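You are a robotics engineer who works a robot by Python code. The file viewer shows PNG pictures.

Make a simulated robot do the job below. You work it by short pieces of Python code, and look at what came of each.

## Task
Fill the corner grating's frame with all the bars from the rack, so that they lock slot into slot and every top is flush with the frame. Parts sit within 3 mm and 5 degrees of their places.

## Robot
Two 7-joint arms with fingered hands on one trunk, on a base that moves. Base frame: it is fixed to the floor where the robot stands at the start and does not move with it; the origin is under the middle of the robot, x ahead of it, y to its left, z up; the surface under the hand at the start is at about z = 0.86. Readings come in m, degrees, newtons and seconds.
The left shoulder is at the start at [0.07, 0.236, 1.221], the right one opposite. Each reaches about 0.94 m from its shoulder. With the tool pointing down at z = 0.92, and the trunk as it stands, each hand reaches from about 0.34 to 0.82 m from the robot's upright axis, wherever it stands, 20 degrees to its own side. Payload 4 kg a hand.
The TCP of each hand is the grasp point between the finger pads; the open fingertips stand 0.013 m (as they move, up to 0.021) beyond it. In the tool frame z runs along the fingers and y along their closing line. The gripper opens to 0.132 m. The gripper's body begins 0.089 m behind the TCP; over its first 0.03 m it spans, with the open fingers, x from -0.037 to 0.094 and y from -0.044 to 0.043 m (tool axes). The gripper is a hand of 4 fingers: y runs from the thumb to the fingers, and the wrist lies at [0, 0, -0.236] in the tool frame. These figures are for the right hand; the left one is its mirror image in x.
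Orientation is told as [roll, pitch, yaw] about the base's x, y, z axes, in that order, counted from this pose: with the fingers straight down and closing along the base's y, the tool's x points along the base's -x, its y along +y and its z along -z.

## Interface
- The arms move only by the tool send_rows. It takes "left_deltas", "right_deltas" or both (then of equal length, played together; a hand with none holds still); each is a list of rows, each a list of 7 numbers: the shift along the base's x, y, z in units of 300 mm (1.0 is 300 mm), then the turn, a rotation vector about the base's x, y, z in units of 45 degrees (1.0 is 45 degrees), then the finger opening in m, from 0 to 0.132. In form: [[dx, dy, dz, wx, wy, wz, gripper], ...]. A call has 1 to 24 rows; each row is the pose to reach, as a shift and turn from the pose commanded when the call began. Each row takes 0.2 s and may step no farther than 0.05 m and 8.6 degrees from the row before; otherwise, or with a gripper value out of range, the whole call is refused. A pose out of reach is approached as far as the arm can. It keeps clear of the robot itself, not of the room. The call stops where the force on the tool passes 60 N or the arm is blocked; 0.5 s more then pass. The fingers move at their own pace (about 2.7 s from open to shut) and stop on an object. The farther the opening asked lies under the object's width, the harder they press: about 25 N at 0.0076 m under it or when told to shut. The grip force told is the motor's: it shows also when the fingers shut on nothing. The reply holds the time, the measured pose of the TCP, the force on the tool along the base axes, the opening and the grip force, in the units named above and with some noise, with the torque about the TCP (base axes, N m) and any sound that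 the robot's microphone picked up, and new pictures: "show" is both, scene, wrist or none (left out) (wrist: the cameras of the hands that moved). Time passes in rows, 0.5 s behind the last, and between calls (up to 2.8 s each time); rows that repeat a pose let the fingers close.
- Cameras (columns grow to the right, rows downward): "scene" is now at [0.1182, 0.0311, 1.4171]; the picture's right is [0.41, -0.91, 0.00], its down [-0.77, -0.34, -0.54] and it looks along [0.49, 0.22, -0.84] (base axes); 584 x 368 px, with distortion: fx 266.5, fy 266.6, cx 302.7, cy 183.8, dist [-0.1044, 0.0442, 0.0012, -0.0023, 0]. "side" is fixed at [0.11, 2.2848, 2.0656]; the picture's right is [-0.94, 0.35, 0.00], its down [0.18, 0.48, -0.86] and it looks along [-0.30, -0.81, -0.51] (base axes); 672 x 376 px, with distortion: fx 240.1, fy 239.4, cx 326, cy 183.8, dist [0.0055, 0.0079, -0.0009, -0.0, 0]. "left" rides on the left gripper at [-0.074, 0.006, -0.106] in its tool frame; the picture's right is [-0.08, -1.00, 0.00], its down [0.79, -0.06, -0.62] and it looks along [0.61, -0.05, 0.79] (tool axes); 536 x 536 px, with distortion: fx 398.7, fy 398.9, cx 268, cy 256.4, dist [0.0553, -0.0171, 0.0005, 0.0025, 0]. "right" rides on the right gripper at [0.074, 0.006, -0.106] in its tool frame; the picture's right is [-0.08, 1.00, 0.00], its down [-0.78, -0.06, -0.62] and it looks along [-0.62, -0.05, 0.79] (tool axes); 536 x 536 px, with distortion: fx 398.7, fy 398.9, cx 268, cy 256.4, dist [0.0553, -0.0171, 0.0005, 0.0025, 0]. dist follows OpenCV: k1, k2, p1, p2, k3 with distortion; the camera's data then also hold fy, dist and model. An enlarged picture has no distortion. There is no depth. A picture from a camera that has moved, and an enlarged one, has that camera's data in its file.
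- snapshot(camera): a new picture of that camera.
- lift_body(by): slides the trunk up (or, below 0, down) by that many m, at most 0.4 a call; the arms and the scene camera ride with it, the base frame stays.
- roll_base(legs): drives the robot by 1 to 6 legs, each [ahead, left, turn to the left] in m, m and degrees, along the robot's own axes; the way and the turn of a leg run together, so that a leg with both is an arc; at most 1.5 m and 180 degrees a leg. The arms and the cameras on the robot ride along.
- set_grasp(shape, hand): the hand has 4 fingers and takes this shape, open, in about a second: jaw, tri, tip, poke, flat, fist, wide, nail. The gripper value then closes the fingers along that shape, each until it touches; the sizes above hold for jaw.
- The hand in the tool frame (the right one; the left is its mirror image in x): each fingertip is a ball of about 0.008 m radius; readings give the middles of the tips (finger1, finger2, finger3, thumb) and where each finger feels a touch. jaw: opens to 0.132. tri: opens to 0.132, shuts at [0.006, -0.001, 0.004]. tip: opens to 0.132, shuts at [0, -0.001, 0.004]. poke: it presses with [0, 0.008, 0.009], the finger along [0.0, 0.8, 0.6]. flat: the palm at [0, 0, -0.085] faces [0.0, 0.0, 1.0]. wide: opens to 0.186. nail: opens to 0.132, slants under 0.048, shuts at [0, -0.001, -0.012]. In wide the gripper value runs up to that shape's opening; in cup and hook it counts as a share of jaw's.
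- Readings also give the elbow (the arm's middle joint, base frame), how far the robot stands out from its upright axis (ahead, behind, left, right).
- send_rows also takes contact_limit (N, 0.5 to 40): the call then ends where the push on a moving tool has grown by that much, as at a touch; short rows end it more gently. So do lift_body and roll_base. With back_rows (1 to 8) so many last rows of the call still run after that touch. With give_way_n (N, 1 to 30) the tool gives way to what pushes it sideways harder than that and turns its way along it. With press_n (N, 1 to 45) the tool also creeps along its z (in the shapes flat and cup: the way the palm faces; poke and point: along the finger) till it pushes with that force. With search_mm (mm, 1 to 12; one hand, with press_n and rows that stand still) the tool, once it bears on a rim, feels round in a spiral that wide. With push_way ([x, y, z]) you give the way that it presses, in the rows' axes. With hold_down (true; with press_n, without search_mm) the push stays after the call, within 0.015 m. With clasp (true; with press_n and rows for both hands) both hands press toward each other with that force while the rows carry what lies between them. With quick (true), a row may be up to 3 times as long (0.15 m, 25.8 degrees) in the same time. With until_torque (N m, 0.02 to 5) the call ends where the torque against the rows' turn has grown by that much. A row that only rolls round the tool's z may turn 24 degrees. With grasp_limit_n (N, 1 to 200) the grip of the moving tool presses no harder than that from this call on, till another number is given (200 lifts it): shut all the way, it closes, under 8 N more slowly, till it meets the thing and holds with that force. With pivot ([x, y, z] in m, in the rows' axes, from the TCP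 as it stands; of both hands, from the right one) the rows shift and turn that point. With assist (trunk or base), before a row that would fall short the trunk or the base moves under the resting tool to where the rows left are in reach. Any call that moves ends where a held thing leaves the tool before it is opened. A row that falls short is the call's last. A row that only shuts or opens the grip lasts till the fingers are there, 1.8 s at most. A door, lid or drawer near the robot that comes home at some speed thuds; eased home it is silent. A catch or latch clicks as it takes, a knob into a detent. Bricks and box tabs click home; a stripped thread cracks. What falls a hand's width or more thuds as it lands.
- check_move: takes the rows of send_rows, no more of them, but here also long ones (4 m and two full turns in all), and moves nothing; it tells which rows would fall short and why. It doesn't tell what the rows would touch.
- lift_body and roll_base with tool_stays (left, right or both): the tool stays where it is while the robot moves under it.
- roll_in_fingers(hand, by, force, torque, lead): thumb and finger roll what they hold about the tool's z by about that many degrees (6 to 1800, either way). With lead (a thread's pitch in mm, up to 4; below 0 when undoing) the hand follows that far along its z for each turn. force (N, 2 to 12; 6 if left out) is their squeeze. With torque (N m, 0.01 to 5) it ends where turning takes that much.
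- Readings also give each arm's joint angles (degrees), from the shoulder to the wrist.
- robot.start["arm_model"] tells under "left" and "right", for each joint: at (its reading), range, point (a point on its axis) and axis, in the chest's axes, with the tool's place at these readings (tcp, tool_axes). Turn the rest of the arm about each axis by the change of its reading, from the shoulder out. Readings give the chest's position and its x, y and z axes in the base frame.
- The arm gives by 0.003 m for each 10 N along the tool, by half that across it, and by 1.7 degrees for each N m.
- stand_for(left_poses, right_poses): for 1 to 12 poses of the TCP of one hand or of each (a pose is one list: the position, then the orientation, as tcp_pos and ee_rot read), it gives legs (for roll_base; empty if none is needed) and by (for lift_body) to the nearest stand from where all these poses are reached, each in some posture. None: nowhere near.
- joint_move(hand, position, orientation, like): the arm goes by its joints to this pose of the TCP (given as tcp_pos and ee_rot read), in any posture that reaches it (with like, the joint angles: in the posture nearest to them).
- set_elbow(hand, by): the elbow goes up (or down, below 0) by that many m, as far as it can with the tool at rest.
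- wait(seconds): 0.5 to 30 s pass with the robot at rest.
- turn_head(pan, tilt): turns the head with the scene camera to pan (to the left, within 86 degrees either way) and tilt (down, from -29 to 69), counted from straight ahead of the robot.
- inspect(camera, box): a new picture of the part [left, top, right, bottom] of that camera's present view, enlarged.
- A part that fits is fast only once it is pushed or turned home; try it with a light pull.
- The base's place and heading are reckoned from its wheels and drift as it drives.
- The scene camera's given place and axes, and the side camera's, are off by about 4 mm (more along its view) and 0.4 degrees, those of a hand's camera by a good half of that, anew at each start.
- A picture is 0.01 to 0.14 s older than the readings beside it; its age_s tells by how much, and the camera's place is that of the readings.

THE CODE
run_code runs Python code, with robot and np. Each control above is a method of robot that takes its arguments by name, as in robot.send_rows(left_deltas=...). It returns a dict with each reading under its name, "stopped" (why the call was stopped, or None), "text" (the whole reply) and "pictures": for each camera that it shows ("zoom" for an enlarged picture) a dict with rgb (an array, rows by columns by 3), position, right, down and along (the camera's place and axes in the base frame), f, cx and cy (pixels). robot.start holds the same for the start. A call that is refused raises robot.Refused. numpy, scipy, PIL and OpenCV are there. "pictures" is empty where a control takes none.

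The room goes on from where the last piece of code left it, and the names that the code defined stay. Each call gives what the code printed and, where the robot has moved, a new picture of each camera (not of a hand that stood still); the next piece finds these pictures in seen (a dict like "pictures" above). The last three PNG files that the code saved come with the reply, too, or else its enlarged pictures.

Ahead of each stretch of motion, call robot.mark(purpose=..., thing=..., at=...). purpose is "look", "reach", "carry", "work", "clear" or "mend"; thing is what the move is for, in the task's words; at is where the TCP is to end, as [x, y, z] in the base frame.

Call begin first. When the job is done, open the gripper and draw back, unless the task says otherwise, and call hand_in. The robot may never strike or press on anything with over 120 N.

Request:
begin()

```text
The code runs in /workdir/runs/start0.
t: 0.0
left_tcp_pos: [0.339, 0.4019, 1.1564]
left_ee_rot: [-0.1, 0.1, 0.0]
left_wrist_force: [0.0, 0.3, 0.3]
left_ft_torque: [-0.02, 0.0, -0.02]
left_grip_width: 0.1318
left_gripper_force: 0.1
left_shape: jaw
left_fingertips: [[-0.0224, 0.0735, 0.0057], [-0.0002, 0.0741, 0.0046], [0.0234, 0.0742, 0.005], [0.0003, -0.0764, 0.0036]]
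left_joint angles: [13.6, 140.2, 2.6, 126.8, -68.7, 49.0, -138.6]
left_elbow: [0.0366, 0.4562, 1.4862]
right_tcp_pos: [0.5609, -0.0108, 1.1775]
right_ee_rot: [-0.1, 0.2, 0.0]
right_wrist_force: [0.2, -0.2, 0.3]
right_ft_torque: [0.0, -0.02, 0.0]
right_grip_width: 0.1318
right_gripper_force: 0.2
right_shape: jaw
right_fingertips: [[0.0231, 0.0737, 0.0048], [0.0, 0.0746, 0.0046], [-0.0232, 0.0737, 0.0055], [-0.0003, -0.0748, 0.0038]]
right_joint angles: [135.6, -1.5, -119.8, 67.6, -83.7, 53.0, 59.6]
right_elbow: [0.3253, -0.2009, 1.4591]
trunk travel left (down, up): [-0.7, 0.24]
robot x, y, heading: [0.0019, 0.0004, 0.3]
stands out: [0.614, 0.288, 0.54, 0.301]
chest position: [0.0029, 0.0024, 1.2203]
chest axes: [[1.0, 0.0, -0.0027], [0.0, 1.0, -0.0015], [0.0027, 0.0015, 1.0]]
head pan, tilt: [24.2, 57.0]
at 0 s; pictures: scene, right, left, side
```

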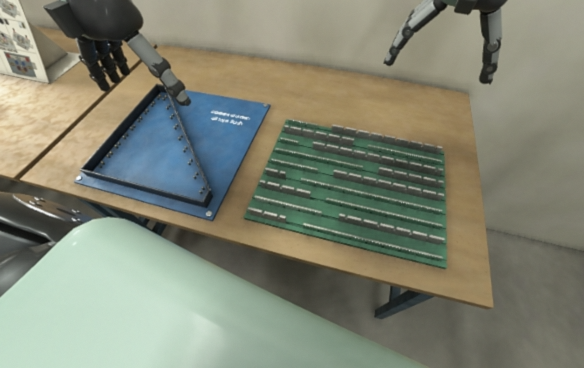

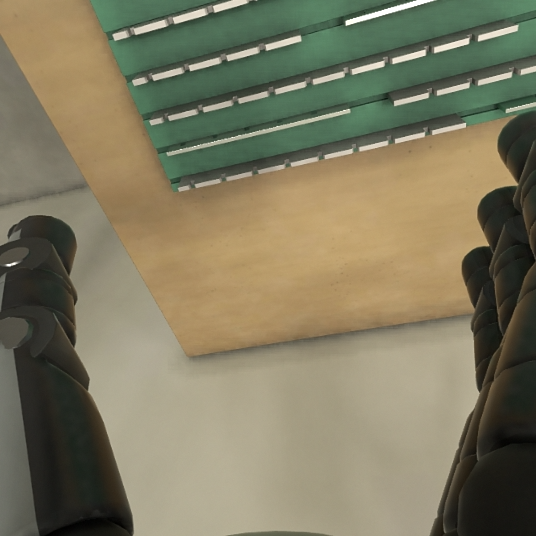

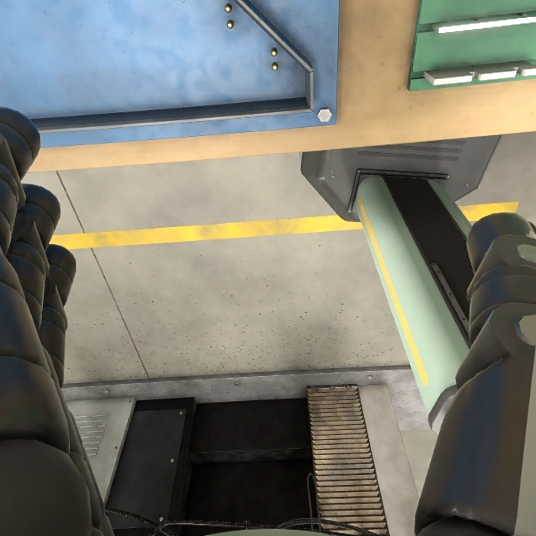

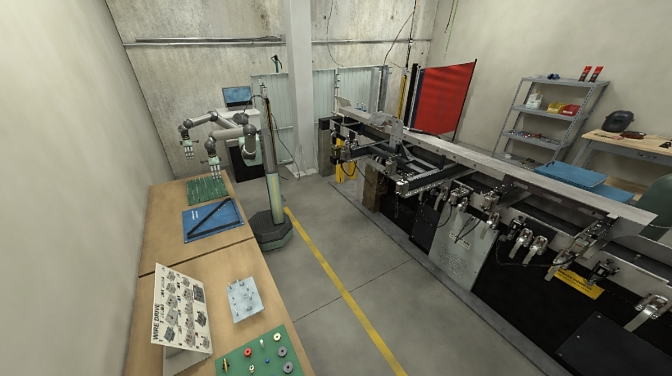

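```python
import numpy as np, cv2
from PIL import Image
print(robot.start.keys())
for k,v in robot.start['pictures'].items():
    print(k,{a:(b if a!='rgb' else b.shape) for a,b in v.items()})
r=robot.inspect(camera='scene',box=[230,105,470,285]); zr=r['pictures']['zoom']
print(r['text']);print({a:(b if a!='rgb' else b.shape) for a,b in zr.items()})
Image.fromarray(zr['rgb']).save('rack.png')
r=robot.inspect(camera='scene',box=[60,70,290,235]); zf=r['pictures']['zoom']
Image.fromarray(zf['rgb']).save('frame.png')
print({a:(b if a!='rgb' else b.shape) for a,b in zf.items()})
print(robot.start['arm_model'])
```

```text
dict_keys(['stopped', 'text', 't', 'left_tcp_pos', 'left_ee_rot', 'left_wrist_force', 'left_ft_torque', 'left_grip_width', 'left_gripper_force', 'left_shape', 'left_fingertips', 'left_joint angles', 'left_elbow', 'right_tcp_pos', 'right_ee_rot', 'right_wrist_force', 'right_ft_torque', 'right_grip_width', 'right_gripper_force', 'right_shape', 'right_fingertips', 'right_joint angles', 'right_elbow', 'trunk travel left (down, up)', 'robot x, y, heading', 'stands out', 'chest position', 'chest axes', 'head pan, tilt', 'pictures', 'arm_model'])
scene {'position': array([0.1182, 0.0311, 1.4171]), 'right': array([ 4.100e-01, -9.121e-01,  3.000e-04]), 'down': array([-0.7664, -0.3447, -0.542 ]), 'along': array([ 0.4945,  0.222 , -0.8404]), 'f': 266.5, 'cx': 302.7, 'cy': 183.8, 'fy': 266.6, 'dist': array([-0.1044,  0.0442,  0.0012, -0.0023,  0.    ]), 'model': 'radial', 'age_s': 0.096, 'rgb': (368, 584, 3)}
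right {'position': array([ 0.4868, -0.0036,  1.2852]), 'right': array([ 0.0778,  0.997 , -0.0019]), 'down': array([ 0.7855, -0.0602,  0.616 ]), 'along': array([ 0.6141, -0.0494, -0.7878]), 'f': 398.7, 'cx': 268.0, 'cy': 256.4, 'fy': 398.9, 'dist': array([ 0.0553, -0.0171,  0.0005,  0.0025,  0.    ]), 'model': 'radial', 'age_s': 0.105, 'rgb': (536, 536, 3)}
left {'position': array([0.4152, 0.409 , 1.2623]), 'right': array([ 0.076 , -0.9971,  0.0017]), 'down': array([-0.7835, -0.0586,  0.6186]), 'along': array([-0.6167, -0.0484, -0.7858]), 'f': 398.7, 'cx': 268.0, 'cy': 256.4, 'fy': 398.9, 'dist': array([ 0.0553, -0.0171,  0.0005,  0.0025,  0.    ]), 'model': 'radial', 'age_s': 0.08, 'rgb': (536, 536, 3)}
side {'position': array([0.11  , 2.2848, 2.0656]), 'right': array([-0.9382,  0.3462,  0.    ]), 'down': array([ 0.1773,  0.4804, -0.8589]), 'along': array([-0.2974, -0.8058, -0.5121]), 'f': 240.1, 'cx': 326.0, 'cy': 183.8, 'fy': 239.4, 'dist': array([ 0.0055,  0.0079, -0.0009, -0.    ,  0.    ]), 'model': 'radial', 'age_s': 0.082, 'rgb': (376, 672, 3)}
1.97 times; it has an f, cx and cy of its own
{'position': array([0.1182, 0.0311, 1.4171]), 'right': array([ 4.100e-01, -9.121e-01,  3.000e-04]), 'down': array([-0.7664, -0.3447, -0.542 ]), 'along': array([ 0.4945,  0.222 , -0.8404]), 'f': 524.8, 'cx': 191.2, 'cy': 163.1, 'age_s': 0.096, 'rgb': (372, 584, 3)}
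{'position': array([0.1182, 0.0311, 1.4171]), 'right': array([ 4.100e-01, -9.121e-01,  3.000e-04]), 'down': array([-0.7664, -0.3447, -0.542 ]), 'along': array([ 0.4945,  0.222 , -0.8404]), 'f': 566.9, 'cx': 578.8, 'cy': 257.7, 'age_s': 0.096, 'rgb': (372, 584, 3)}
{'left': {'at': [13.61, 140.24, 2.58, 126.78, -68.72, 49.02, -138.59], 'range': [[-66.0, 170.0], [-23.0, 147.0], [-147.0, 147.0], [2.0, 144.0], [-84.0, 84.0], [-115.0, 115.0], [-172.0, 172.0]], 'point': [[0.0667, 0.1604, 0.0007], [0.0667, 0.2336, 0.0008], [0.0477, 0.3002, 0.0787], [0.0335, 0.4543, 0.2689], [0.2938, 0.3547, 0.2268], [0.3332, 0.3993, 0.1756], [0.3335, 0.3994, 0.1206]], 'axis': [[0.0, -1.0, -0.0015], [0.9713, -0.0004, 0.2379], [0.1829, -0.6384, -0.7476], [0.1957, 0.7689, -0.6087], [-0.4304, -0.4904, -0.7578], [-0.7501, 0.6613, -0.0019], [-0.0043, -0.002, 1.0]], 'slides': [False, False, False, False, False, False, False], 'tcp': [0.3343, 0.3998, -0.0608], 'tool_axes': [[-1.0, -0.0001, -0.0043], [-0.0001, 1.0, 0.002], [0.0043, 0.002, -1.0]]}, 'right': {'at': [135.58, -1.54, -119.79, 67.64, -83.67, 52.96, 59.6], 'range': [[-66.0, 170.0], [-23.0, 147.0], [-147.0, 147.0], [2.0, 144.0], [-84.0, 84.0], [-115.0, 115.0], [-172.0, 172.0]], 'point': [[0.0667, -0.1641, 0.0002], [0.0667, -0.2374, 0.0001], [0.1395, -0.2347, 0.0747], [0.3198, -0.2012, 0.2374], [0.4983, 0.0169, 0.2449], [0.5525, -0.0147, 0.1978], [0.5527, -0.0147, 0.1428]], 'axis': [[0.0, -1.0, -0.0015], [0.7161, 0.0011, -0.698], [0.6977, 0.0259, 0.7159], [-0.6308, 0.4958, 0.5969], [0.5161, -0.3063, 0.7999], [0.5063, 0.8623, 0.0035], [0.0042, 0.0016, -1.0]], 'slides': [False, False, False, False, False, False, False], 'tcp': [0.5535, -0.0144, -0.0385], 'tool_axes': [[-1.0, 0.0004, -0.0042], [0.0004, 1.0, 0.0016], [0.0042, 0.0016, -1.0]]}}
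at 0 s; pictures: rack.png, frame.png
```

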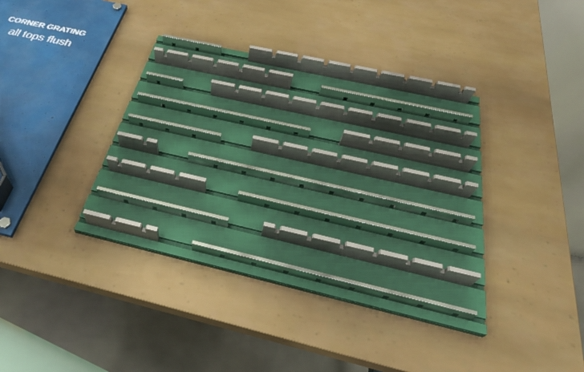

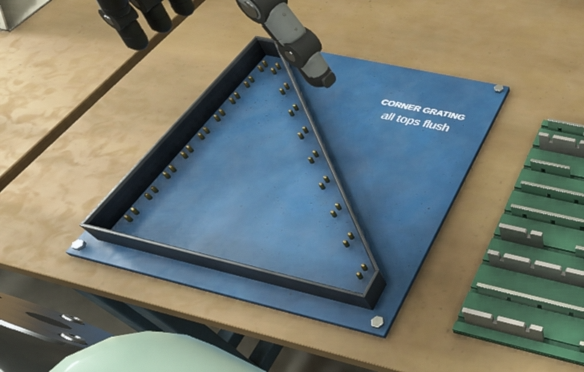

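```python
def zoom(cam,box,name=None):
    r=robot.inspect(camera=cam,box=[int(b) for b in box]); z=r['pictures']['zoom']
    if name: Image.fromarray(z['rgb']).save(name)
    return z
zs={}
zs['a']=zoom('scene',[240,110,360,186],'a.png')
zs['b']=zoom('scene',[240,170,360,246],'b.png')
zs['c']=zoom('scene',[330,115,460,197],'c.png')
for k,z in zs.items(): print(z['f'],z['rgb'].shape)
```

```text
1279.6 (372, 584, 3)
1283.4 (372, 584, 3)
1134.5 (372, 584, 3)
at 0 s; pictures: a.png, b.png, c.png
```

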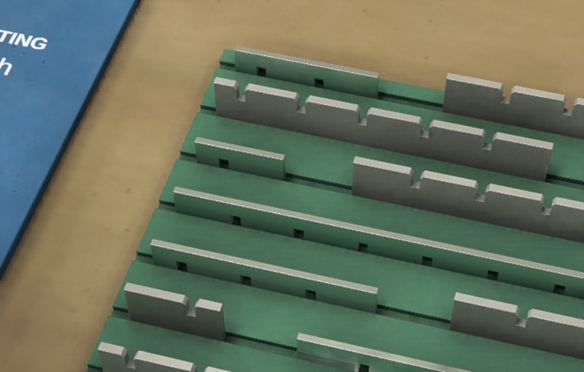

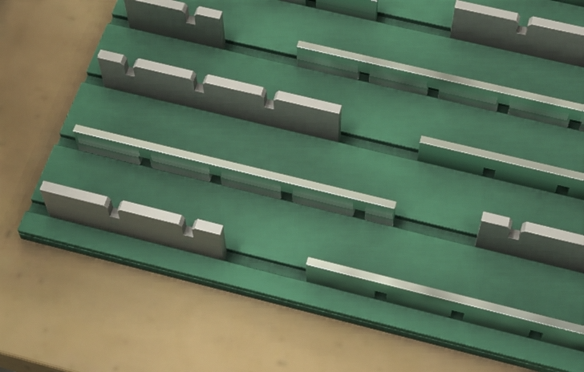

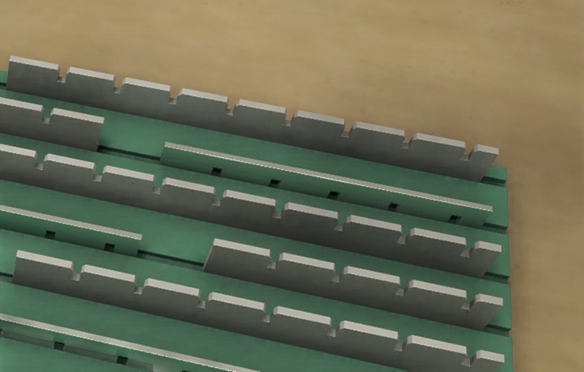

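```python
def cam_R(c): 
    R=np.array([c['right'],c['down'],c['along']],float)
    U,_,Vt=np.linalg.svd(R); return U@Vt
def proj(c,P):
    P=np.asarray(P,float); q=(P-np.array(c['position']))@cam_R(c).T
    x=q[...,0]/q[...,2]; y=q[...,1]/q[...,2]
    if 'dist' in c and c['dist'] is not None:
        k1,k2,p1,p2,k3=c['dist']; r2=x*x+y*y; f=1+k1*r2+k2*r2*r2+k3*r2**3
        x,y=x*f+2*p1*x*y+p2*(r2+2*x*x), y*f+p1*(r2+2*y*y)+2*p2*x*y
    return np.stack([c['f']*x+c['cx'],c.get('fy',c['f'])*y+c['cy']],-1)
def ray(c,uv):
    uv=np.asarray(uv,float).reshape(-1,2)
    K=np.array([[c['f'],0,c['cx']],[0,c.get('fy',c['f']),c['cy']],[0,0,1]])
    d=np.array(c['dist'],float) if 'dist' in c else np.zeros(5)
    n=cv2.undistortPoints(uv.reshape(-1,1,2),K,d).reshape(-1,2)
    v=np.c_[n,np.ones(len(n))]@cam_R(c)
    return v/np.linalg.norm(v,axis=1)[:,None]
def onz(c,uv,z):
    v=ray(c,uv); p=np.array(c['position']); t=(z-p[2])/v[:,2]
    return p+v*t[:,None]
def tiles(cam,box,w=96,h=60,ov=0.85):
    out=[]
    nx=max(1,int(np.ceil((box[2]-box[0]-w)/(w*ov)))+1); ny=max(1,int(np.ceil((box[3]-box[1]-h)/(h*ov)))+1)
    for x in np.linspace(box[0],box[2]-w,nx):
        for y in np.linspace(box[1],box[3]-h,ny):
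            out.append(zoom(cam,[x,y,x+w,y+h]))
    return out
def render(ts,P):
    acc=np.zeros(P.shape[:2]+(3,)); W=np.zeros(P.shape[:2])
    for c in ts:
        uv=proj(c,P).astype(np.float32); H_,W_=c['rgb'].shape[:2]
        w=np.clip(np.minimum(np.minimum(uv[...,0],W_-1-uv[...,0]),np.minimum(uv[...,1],H_-1-uv[...,1]))/20,0,1)
        if w.max()<=0: continue
        im=cv2.remap(c['rgb'],uv[...,0],uv[...,1],cv2.INTER_CUBIC)
        acc+=im*w[...,None]; W+=w
    return np.clip(acc/np.maximum(W,1e-6)[...,None],0,255).astype(np.uint8)
def ortho(ts,o,eu,ev,w,h,res):
    # pixel (i,j) -> o + i*res*eu + j*res*ev
    I,J=np.meshgrid(np.arange(int(w/res)),np.arange(int(h/res)))
    P=np.array(o)+I[...,None]*res*np.array(eu)+J[...,None]*res*np.array(ev)
    return render(ts,P)
T_rack=tiles('scene',[235,110,460,275]); T_frame=tiles('scene',[65,75,280,228])
print(len(T_rack),len(T_frame))
sc=robot.start['pictures']['scene']
print(onz(sc,[[245,218],[285,120],[443,147],[447,268],[75,181],[213,220],[270,104]],0.865))
im=ortho(T_rack,[0.68,0.30,0.88],[0,-1,0],[-1,0,0],0.52,0.46,0.0004);Image.fromarray(im).save('a.png')
im=ortho(T_frame,[0.72,0.72,0.865],[0,-1,0],[-1,0,0],0.52,0.5,0.0004);Image.fromarray(im).save('b.png')
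```

```text
12 9
[[ 0.30411534  0.25911186  0.865     ]
 [ 0.62521695  0.3157237   0.865     ]
 [ 0.71694024 -0.13191547  0.865     ]
 [ 0.37553394 -0.18880896  0.865     ]
 [ 0.20773223  0.7233933   0.865     ]
 [ 0.26900385  0.32376257  0.865     ]
 [ 0.66982116  0.38967566  0.865     ]]
at 0 s; pictures: a.png, b.png
```

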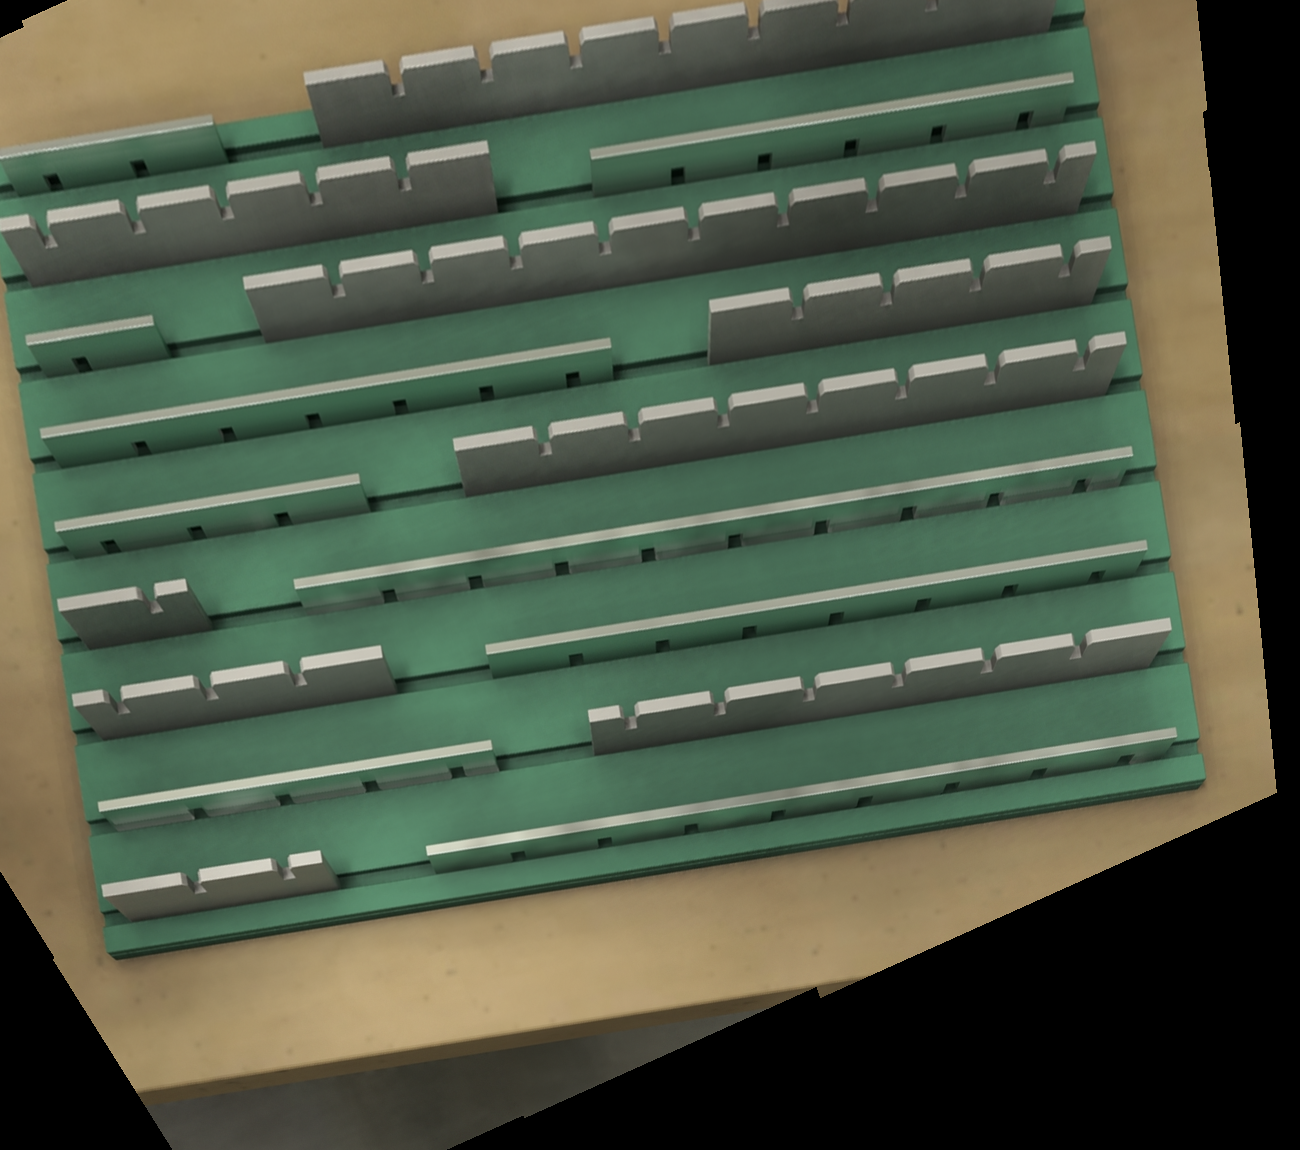

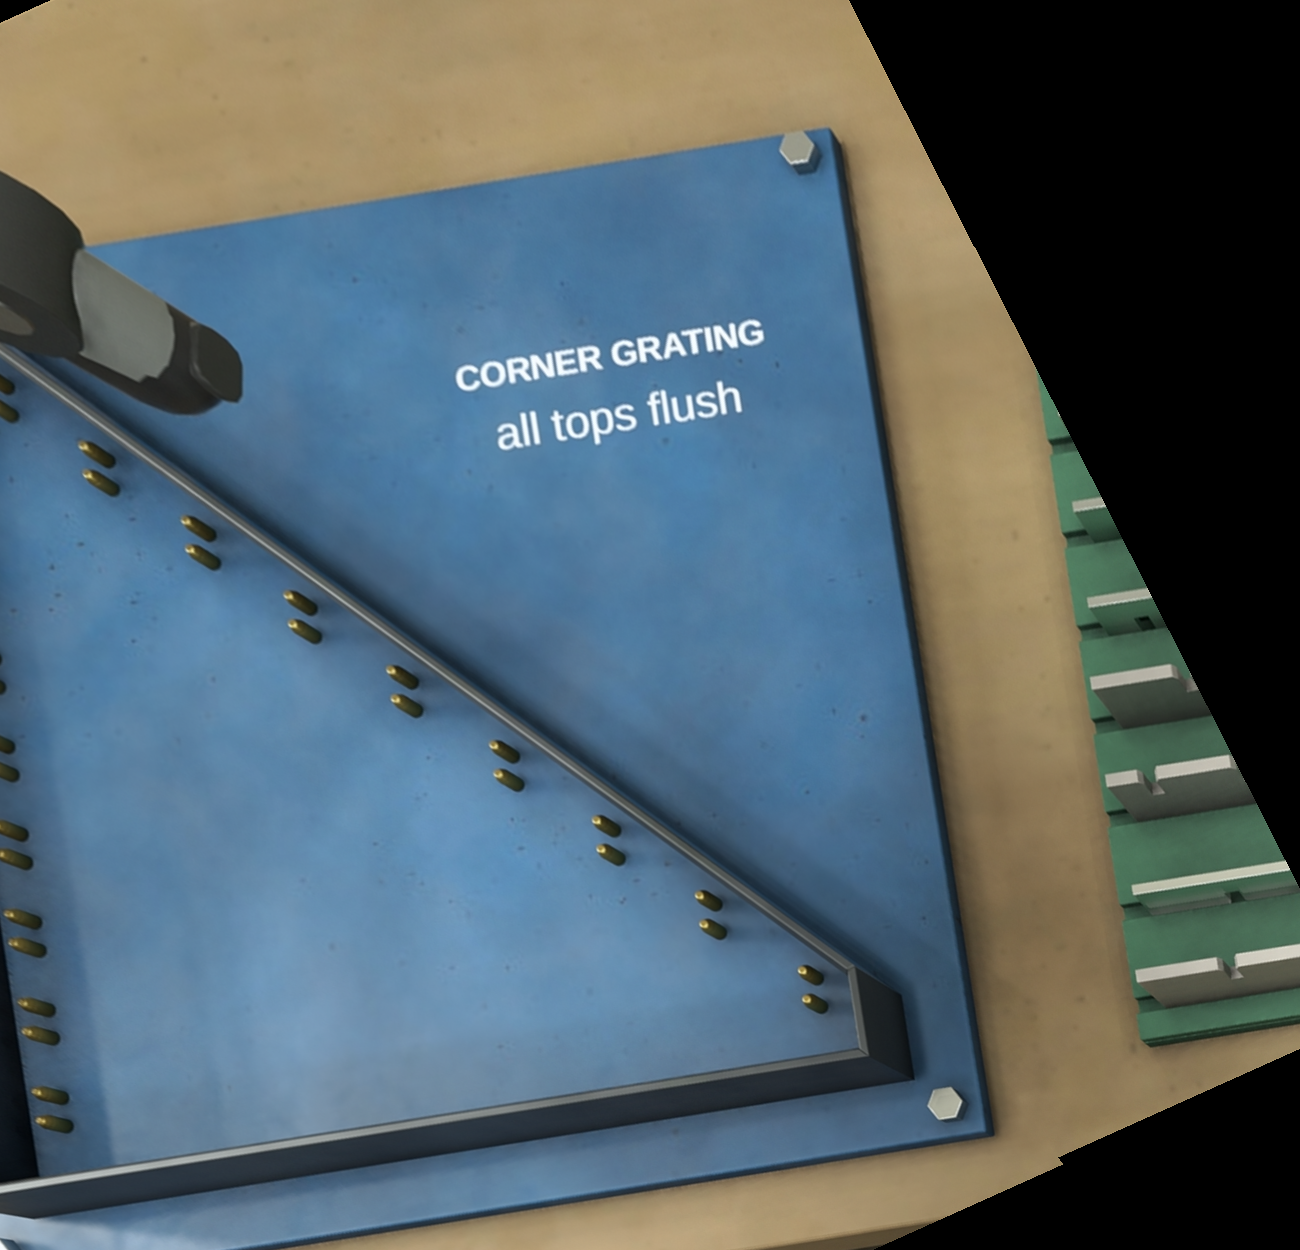

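```python
a=np.radians(8.8); EU=np.array([np.sin(a),-np.cos(a),0]); EV=np.array([np.cos(a),np.sin(a),0]); EZ=np.array([0,0,1.])
def B(u,v,z): return u*EU+v*EV+z*EZ
def toB(P): P=np.asarray(P); return np.stack([P@EU,P@EV,P[...,2]],-1)
print(toB(onz(sc,[[245,218],[285,120],[443,147],[447,268],[75,181],[213,220],[270,104]],0.865)))
im=ortho(T_rack,B(-0.23,0.73,0.88),EU,-EV,0.50,0.42,0.0004);Image.fromarray(im).save('a.png')
im=ortho(T_frame,B(-0.74,0.76,0.865),EU,-EV,0.50,0.47,0.0004);Image.fromarray(im).save('b.png')
T_L0=tiles('left',[0,0,536,140],w=134,h=134)
T_R0=tiles('right',[90,0,536,200],w=134,h=134)
print([ (t['f'],t['rgb'].shape) for t in T_L0[:2]])
im=ortho(T_L0,B(-0.55,0.42,0.865),EU,-EV,0.45,0.14,0.0003);Image.fromarray(im).save('c.png')
```

```text
[[-0.20953635  0.34017586  0.865     ]
 [-0.21635778  0.66615839  0.865     ]
 [ 0.24004432  0.6883195   0.865     ]
 [ 0.24403775  0.3422282   0.865     ]
 [-0.6830977   0.31595581  0.865     ]
 [-0.27879758  0.31536833  0.865     ]
 [-0.2826154   0.72155114  0.865     ]]
[(1626.9, (536, 536, 3)), (1626.9, (536, 536, 3))]
at 0 s; pictures: a.png, b.png, c.png
```

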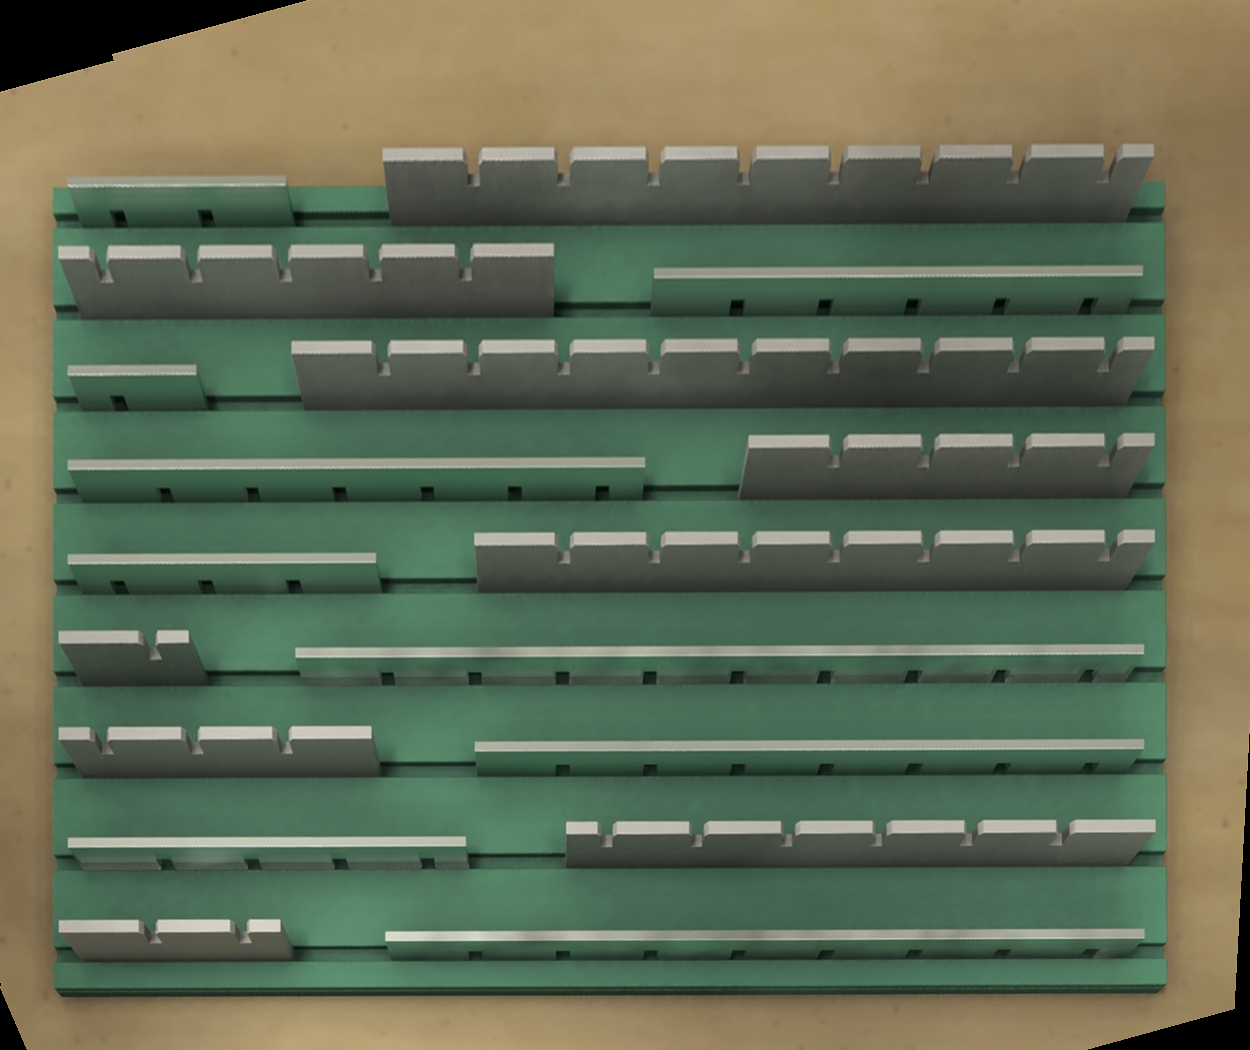

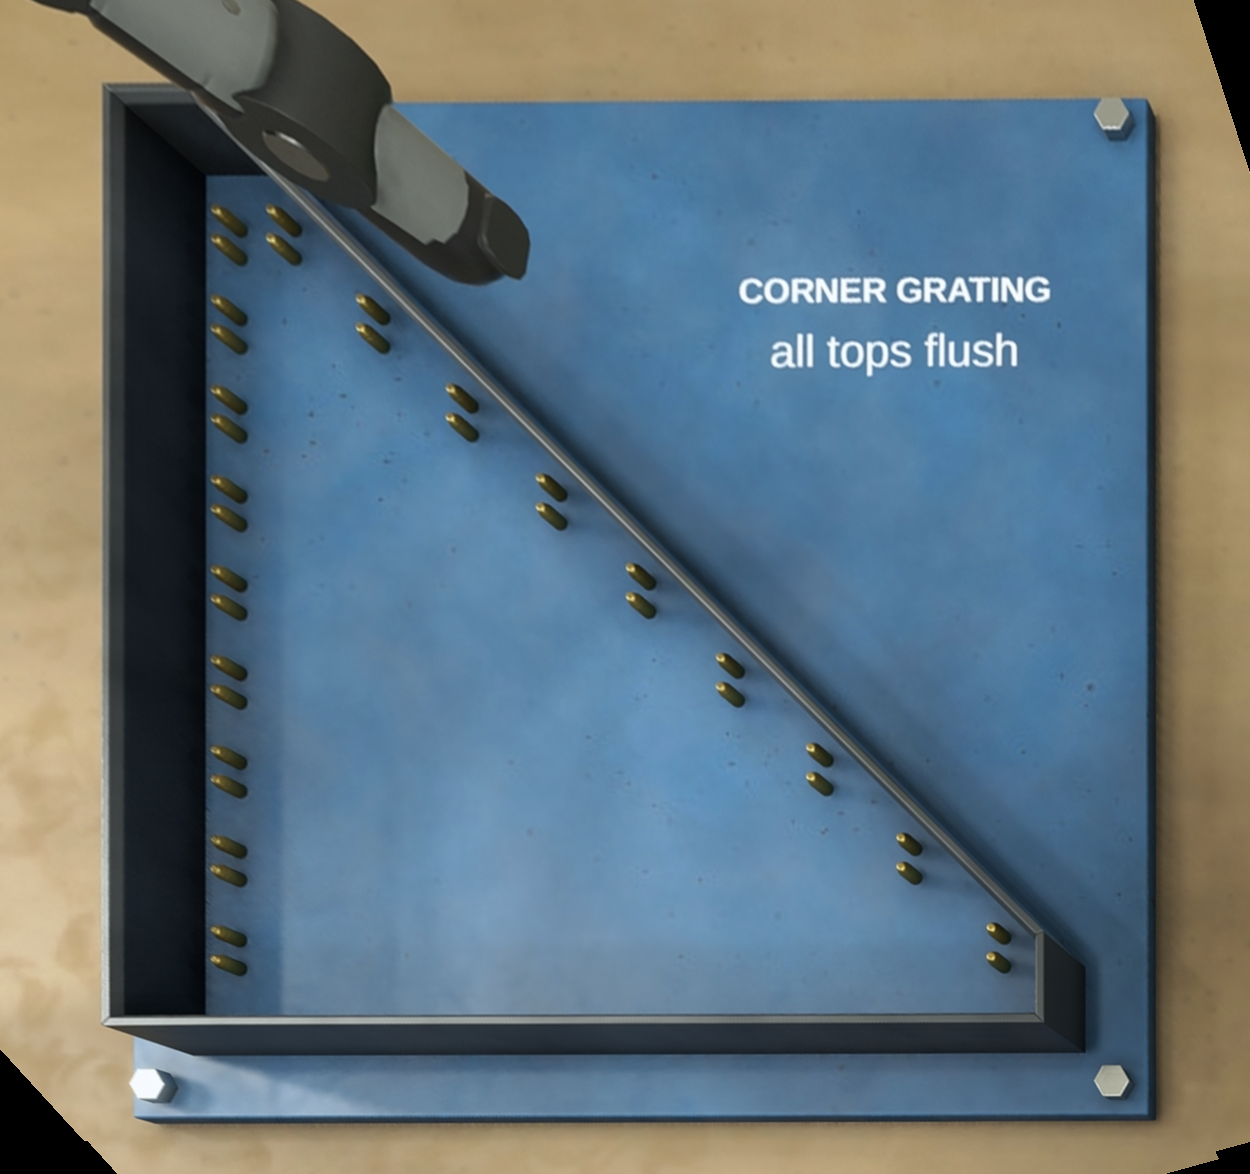

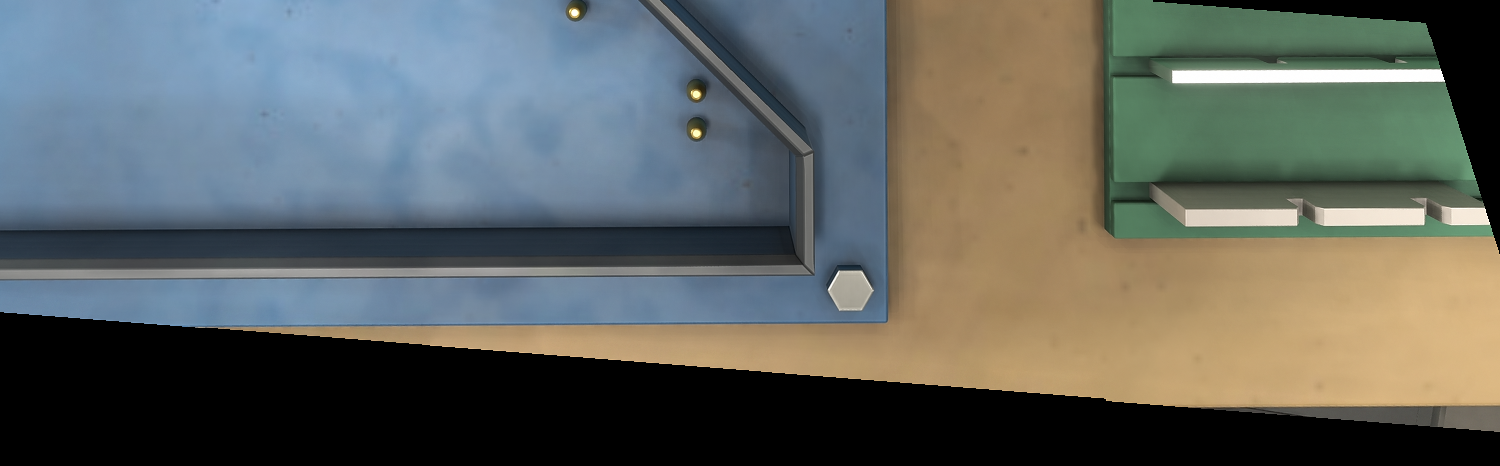

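```python
im=ortho(T_R0,B(-0.10,0.70,0.88),EU,-EV,0.38,0.22,0.0003);Image.fromarray(im).save('a.png')
z=zoom('side',[160,70,330,270],'b.png')
def tri(obs):
    A=np.zeros((3,3));b=np.zeros(3);L=[]
    for o,p in obs:
        o=np.array(o);d=np.array(p)-o;d/=np.linalg.norm(d);M=np.eye(3)-np.outer(d,d);A+=M;b+=M@o;L.append((o,M))
    X=np.linalg.solve(A,b);return X,[np.linalg.norm(M@(X-o)) for o,M in L]
cs=T_frame[0]['position'];cl=T_L0[0]['position'];cr=T_R0[0]['position']
fs=lambda x,y:(cs,B(-0.74+x*0.0004,0.76-y*0.0004,0.865))
rs=lambda x,y:(cs,B(-0.23+x*0.0004,0.73-y*0.0004,0.88))
fl=lambda x,y:(cl,B(-0.55+x*0.0003,0.42-y*0.0003,0.865))
for n,o in dict(bolt=[fs(1111,1081),fl(851,290)],plate=[fs(1148,1115),fl(887,321)],wall=[fs(1043,1022),fl(814,274)],pin=[fs(990,956),fl(696,130)],
   bar2=[rs(59,932),fl(1186,225)],cross4=[rs(68,847),fl(1172,82)],rack=[rs(55,988),fl(1115,237)]).items():
    X,e=tri(o);print(n,toB(X).round(4),np.round(e,4))
print(toB(cs),toB(cl),toB(cr))
```

```text
bolt [-0.2958  0.3302  0.8613] [0.0021 0.0021]
plate [-0.2839  0.3186  0.8552] [0.002 0.002]
wall [-0.3092  0.3436  0.8862] [0.0021 0.0021]
pin [-0.3428  0.3793  0.864 ] [0.0021 0.0021]
bar2 [-0.2031  0.3569  0.8846] [0.0023 0.0023]
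cross4 [-0.2034  0.3957  0.8744] [0.0022 0.0022]
rack [-0.2147  0.3452  0.8576] [0.0021 0.0021]
[-0.01265098  0.12156645  1.4171    ] [-0.34066569  0.47288363  1.2623    ] [0.07803113 0.48051883 1.2852    ]
at 0 s; pictures: a.png, b.png
```

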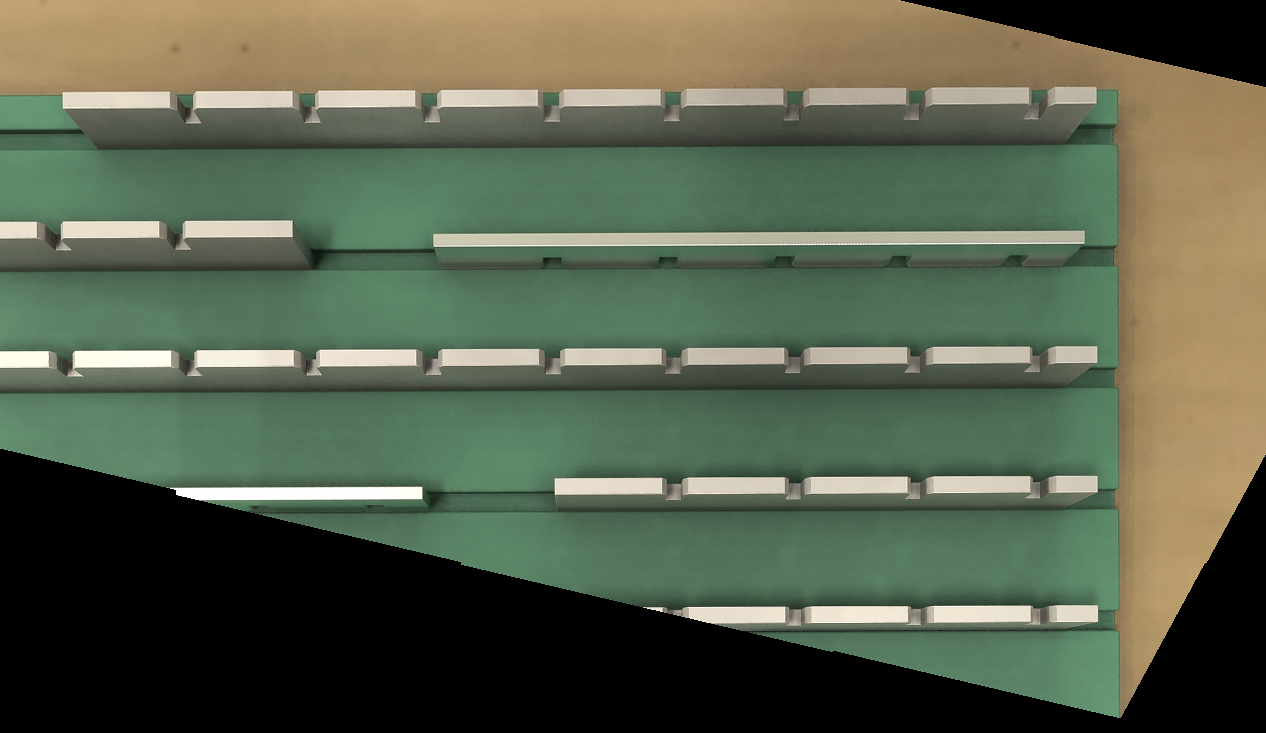

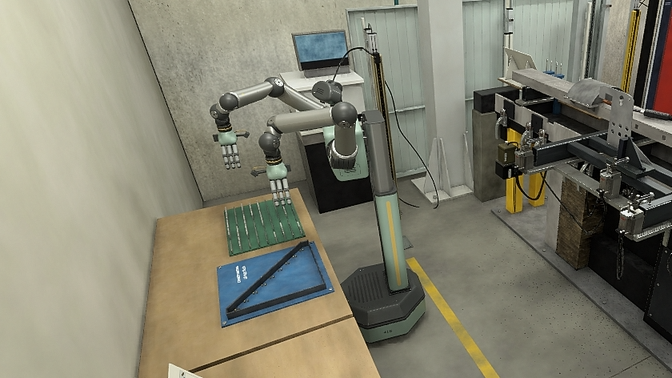

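```python
rr=lambda x,y:(cr,B(-0.10+x*0.0003,0.70-y*0.0003,0.88))
for n,o in dict(b8l=[rs(383,149),rr(63,93)],b8r=[rs(1154,144),rr(1096,87)],c5l=[rs(654,268),rr(433,234)],c5r=[rs(1143,266),rr(1084,231)],
  b4l=[rs(749,435),rr(555,479)],b4r=[rs(1154,433),rr(1097,476)],b5r=[rs(554,243),rr(292,221)],c6r=[rs(645,457),rr(422,487)],rack=[rs(1164,182),rr(1117,90)]).items():
    X,e=tri(o);print(n,toB(X).round(4),np.round(e,4))
z=zoom('scene',[258,166,298,191],'a.png')
z=zoom('left',[200,0,350,140],'b.png')
z=zoom('side',[215,190,305,265],'c.png')
```

```text
b8l [-0.0782  0.6697  0.8824] [0.002 0.002]
b8r [0.2315 0.6754 0.8769] [0.0014 0.0014]
c5l [0.0306 0.6324 0.8708] [0.0019 0.0019]
c5r [0.2314 0.6354 0.8672] [0.0014 0.0014]
b4l [0.068  0.5556 0.8811] [0.0015 0.0015]
b4r [0.2307 0.5573 0.8792] [0.0012 0.0012]
b5r [-0.0101  0.6319  0.8822] [0.0019 0.0019]
c6r [0.0271 0.5549 0.8712] [0.0017 0.0017]
rack [0.2484 0.6876 0.8493] [0.0013 0.0013]
at 0 s; pictures: a.png, b.png, c.png
```

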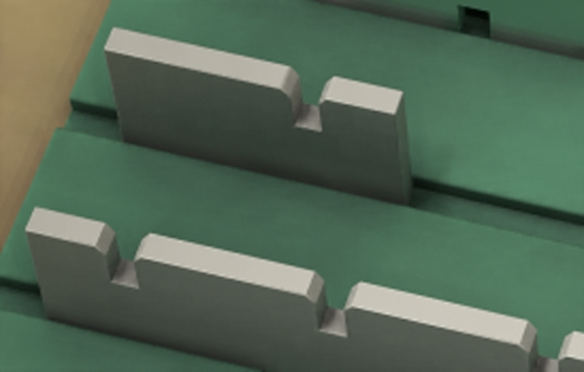

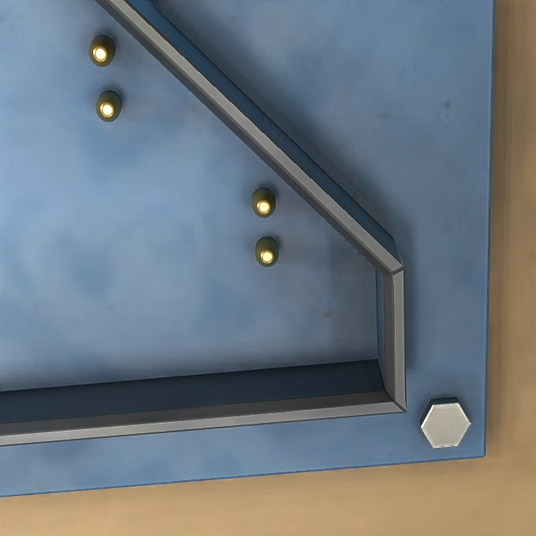

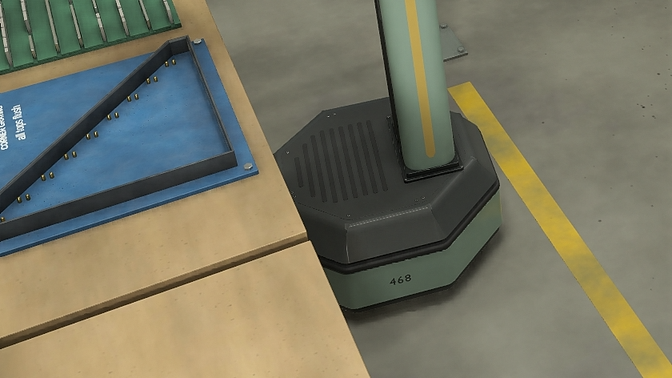

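```python
import time
t0=time.time(); r=robot.snapshot(camera='left'); print(time.time()-t0, r.keys(), r['text'])
t0=time.time(); r=robot.inspect(camera='left',box=[0,0,90,90]); print(time.time()-t0, r.keys(), r['text'])
for i in range(3):
    c=robot.snapshot(camera='left')['pictures']['left']; print(c['position'],c['along'],c['right'])
print('legs',toB(onz(sc,[[378,316],[430,297],[160,232]],0.0)))
print('table edge',toB(onz(sc,[[492,306],[25,186],[470,93]],0.85)))
def pose(u,v,z,psi): return list(B(u,v,z))+[0,0,((psi+180)%360)-180]
P=[pose(-0.64,0.675,0.88,98.8),pose(-0.64,0.675,0.96,98.8),pose(-0.50,0.385,0.88,98.8),pose(0.077,0.672,0.88,98.8),pose(0.131,0.633,0.96,98.8),pose(0.15,0.555,0.88,98.8),pose(-0.16,0.36,0.88,98.8),pose(0.12,0.395,0.88,278.8),pose(-0.11,0.63,0.88,278.8),pose(-0.63,0.52,0.88,8.8),pose(-0.34,0.375,0.88,8.8),pose(-0.34,0.375,0.88,188.8)]
print(robot.stand_for(left_poses=P))
print([m for m in dir(robot) if not m.startswith('_')])
```

```text
0.7273561954498291 dict_keys(['stopped', 'text', 'taken', 'pictures']) taken
0.7817192077636719 dict_keys(['stopped', 'text', '6.09 times; it has an f, cx and cy of its own', 'pictures']) 6.09 times; it has an f, cx and cy of its own
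[0.4152 0.409  1.2623] [-0.6167 -0.0484 -0.7858] [ 0.076  -0.9971  0.0017]
[0.4152 0.409  1.2623] [-0.6167 -0.0484 -0.7858] [ 0.076  -0.9971  0.0017]
[0.4152 0.409  1.2623] [-0.6167 -0.0484 -0.7858] [ 0.076  -0.9971  0.0017]
legs [[ 0.30744989  0.35752045  0.        ]
 [ 0.55839477  0.51214016  0.        ]
 [-0.96462817  0.46249865  0.        ]]
table edge [[ 0.34377527  0.29125656  0.85      ]
 [-0.82108448  0.27209097  0.85      ]
 [ 0.35071949  0.99015275  0.85      ]]
{'stopped': None, 'text': 'legs: [[0.225, 0.075, 0.0]]\nby: 0.2', 'legs': [[0.225, 0.075, 0.0]], 'by': 0.2, 'pictures': {}}
['Refused', 'start']
at 0 s; pictures: scene, side, 051_zoom.png
```

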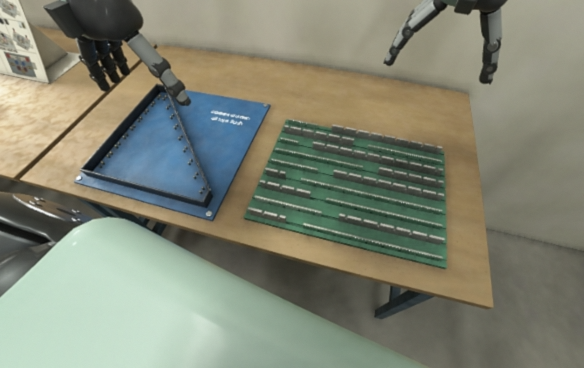

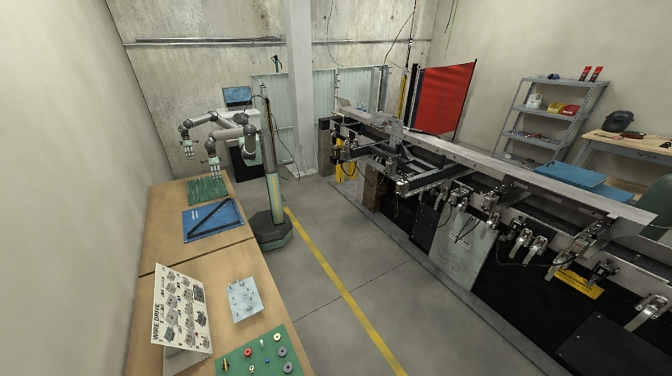

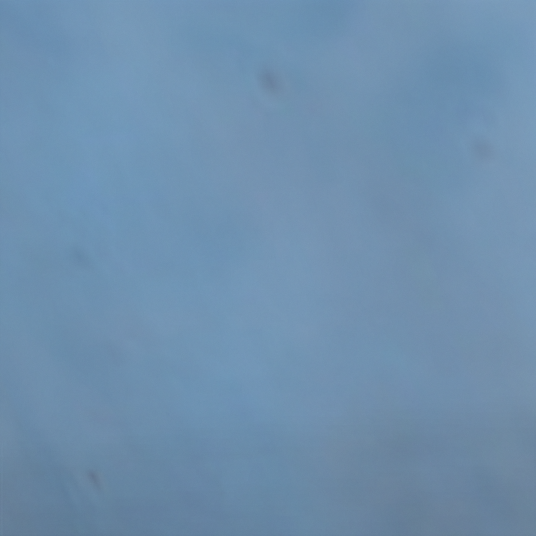

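```python
from scipy.spatial.transform import Rotation as Rot
from scipy.optimize import least_squares
AM=robot.start['arm_model']
def fk(q,hand='left',full=False):
    m=AM[hand]; R=np.eye(3); t=np.zeros(3); pts=[]; axs=[]
    for i in range(7):
        p=R@np.array(m['point'][i])+t; ax=R@np.array(m['axis'][i]); ax/=np.linalg.norm(ax)
        pts.append(p);axs.append(ax)
        Ri=Rot.from_rotvec(ax*np.radians(q[i]-m['at'][i])).as_matrix()
        R=Ri@R; t=Ri@(t-p)+p
    p=R@np.array(m['tcp'])+t; Rt=R@np.array(m['tool_axes']).T
    return (p,Rt,np.array(pts),np.array(axs)) if full else (p,Rt)
R0=np.diag([-1.,1,-1])
def Rrpy(rpy): return Rot.from_euler('xyz',rpy,degrees=True).as_matrix()@R0
def ik(p,R,q0,hand='left',margin=3):
    rg=np.array(AM[hand]['range']); q0=np.clip(q0,rg[:,0]+margin+.01,rg[:,1]-margin-.01)
    def f(q):
        pp,RR=fk(q,hand); return np.r_[(pp-p)*1000,Rot.from_matrix(RR@R.T).as_rotvec()*300,(q-q0)*0.003]
    s=least_squares(f,q0,bounds=(rg[:,0]+margin,rg[:,1]-margin),max_nfev=60)
    return s.x,np.linalg.norm(s.fun[:6])
p,R,pts,axs=fk(AM['left']['at'],full=True)
print(np.linalg.norm(pts[3]-pts[1]),np.linalg.norm(pts[5]-pts[3]),np.linalg.norm(pts[5]-p))
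def tochest(P,st):  # st = x,y,heading,z of chest
    Rz=Rot.from_euler('z',st[2],degrees=True).as_matrix()
    return Rz.T@(np.array(P[:3])-np.array([st[0],st[1],st[3]])), Rz.T@Rrpy(P[3:])
rng=np.random.default_rng(0)
def best(P,st,hand,n=4):
    p,R=tochest(P,st); rg=np.array(AM[hand]['range']); o=[]
    for k in range(n):
        q0=np.array(AM[hand]['at']) if k==0 else rng.uniform(rg[:,0],rg[:,1])
        if k==0: q0[6]=0
        o.append(ik(p,R,q0,hand))
        if o[-1][1]<0.5: break
    return min(o,key=lambda x:x[1])
for st in [(0.003,0.002,0,1.22),(0.1,0.06,0,1.22),(0.1,0.06,0,1.4)]:
    print(st)
    for Pp in P:
        q,e=best(Pp,st,'left'); print(toB(Pp[:3]).round(2),Pp[5],q.round(0),round(e,1))
```

```text
0.348838558648553 0.31866907600204947 0.2364030879662954
(0.003, 0.002, 0, 1.22)
[-0.64  0.68  0.88] 98.80000000000001 [ 97.  42. 144.  28.  52.  51.  11.] 32.9
[-0.64  0.68  0.96] 98.80000000000001 [-63. 138. -17.  42.  -2.  65. -38.] 21.0
[-0.5   0.38  0.88] 98.80000000000001 [ -1. 123. -39. 119. -41.  13. -58.] 0.0
[0.08 0.67 0.88] 98.80000000000001 [  94.  -13. -128.   29.  -73.   36.  -35.] 0.0
[0.13 0.63 0.96] 98.80000000000001 [ 105.  -15. -126.   40.  -75.   40.  -26.] 0.0
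[0.15 0.56 0.88] 98.80000000000001 [-63. 144.  57. 117. -43.   8.  -0.] 201.6
[-0.16  0.36  0.88] 98.80000000000001 [-63. 136.  50. 141. -62.  -2.   8.] 6.6
[0.12 0.4  0.88] -81.19999999999999 [   9.   -8.  -40.  112.    0. -112.   50.] 81.7
[-0.11  0.63  0.88] -81.19999999999999 [ 113.  -20.  144.   78.   52.   30. -138.] 24.4
[-0.63  0.52  0.88] 8.800000000000011 [ -45.  132.  -28.   77.  -10.   42. -141.] 0.0
[-0.34  0.38  0.88] 8.800000000000011 [ -20.  123.   -9.  137.  -47.    1. -120.] 0.0
[-0.34  0.38  0.88] -171.2 [-18. 115.  -5. 137. -57.   0.  59.] 0.0
(0.1, 0.06, 0, 1.22)
[-0.64  0.68  0.88] 98.80000000000001 [-51. 126.  -1.  68. -40.  39. -67.] 0.0
[-0.64  0.68  0.96] 98.80000000000001 [-40. 129.  -6.  70. -47.  44. -71.] 0.0
[-0.5   0.38  0.88] 98.80000000000001 [ 15. 129. -59. 138. -37.   2. -59.] 0.0
[0.08 0.67 0.88] 98.80000000000001 [  49.  -18.  -39.   53.   60. -112.  169.] 52.1
[0.13 0.63 0.96] 98.80000000000001 [ 114.  -11. -119.   71.  -65.   33.    1.] 0.0
[0.15 0.56 0.88] 98.80000000000001 [ 93.  -9. -99.  76. -81.   6.   4.] 0.0
[-0.16  0.36  0.88] 98.80000000000001 [  91.   30. -104.  141.  -81.   -3.   29.] 62.9
[0.12 0.4  0.88] -81.19999999999999 [   4.   -6.  -55.  117.    0. -112.   64.] 85.4
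[-0.11  0.63  0.88] -81.19999999999999 [  94.   32. -101.  102.  -81.    2.  168.] 0.0
[-0.63  0.52  0.88] 8.800000000000011 [ -21.  131.  -41.  102.  -19.   26. -149.] 0.0
[-0.34  0.38  0.88] 8.800000000000011 [ -28.   91.   14.  141.  -81.   -3. -120.] 64.0
[-0.34  0.38  0.88] -171.2 [-28.  91.  14. 141. -81.  -3.  60.] 64.0
(0.1, 0.06, 0, 1.4)
[-0.64  0.68  0.88] 98.80000000000001 [  62.   52.  -86.   20.  -68.   11. -112.] 0.0
[-0.64  0.68  0.96] 98.80000000000001 [ 75.  29.  95.  37.  81. -10.  33.] 0.0
[-0.5   0.38  0.88] 98.80000000000001 [-22. 103. -44. 119. -24. -14. -64.] 0.0
[0.08 0.67 0.88] 98.80000000000001 [ 33. -20. -28.  53.  54. -90. 169.] 5.4
[0.13 0.63 0.96] 98.80000000000001 [  91.  -14. -122.   59.  -62.   17.   -5.] 0.0
[0.15 0.56 0.88] 98.80000000000001 [ 60. -12. -82.  51. -81. -31. -23.] 0.0
[-0.16  0.36  0.88] 98.80000000000001 [  54.   39. -102.  130.  -81.  -44.   10.] 0.0
[0.12 0.4  0.88] -81.19999999999999 [   2.   -7.  -51.   97.  -13. -104.   72.] 0.0
[-0.11  0.63  0.88] -81.19999999999999 [ 59.  28. -79.  82. -81. -26. 148.] 0.0
[-0.63  0.52  0.88] 8.800000000000011 [ -63.  119.  -16.   86.   -8.   17. -145.] 0.0
[-0.34  0.38  0.88] 8.800000000000011 [  86.   74. -144.  133.  -41.  -35. -129.] 0.0
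[-0.34  0.38  0.88] -171.2 [-11.  74. -32. 132. -65. -40.  44.] 0.0
at 0 s; pictures: none, as the robot has not moved
```

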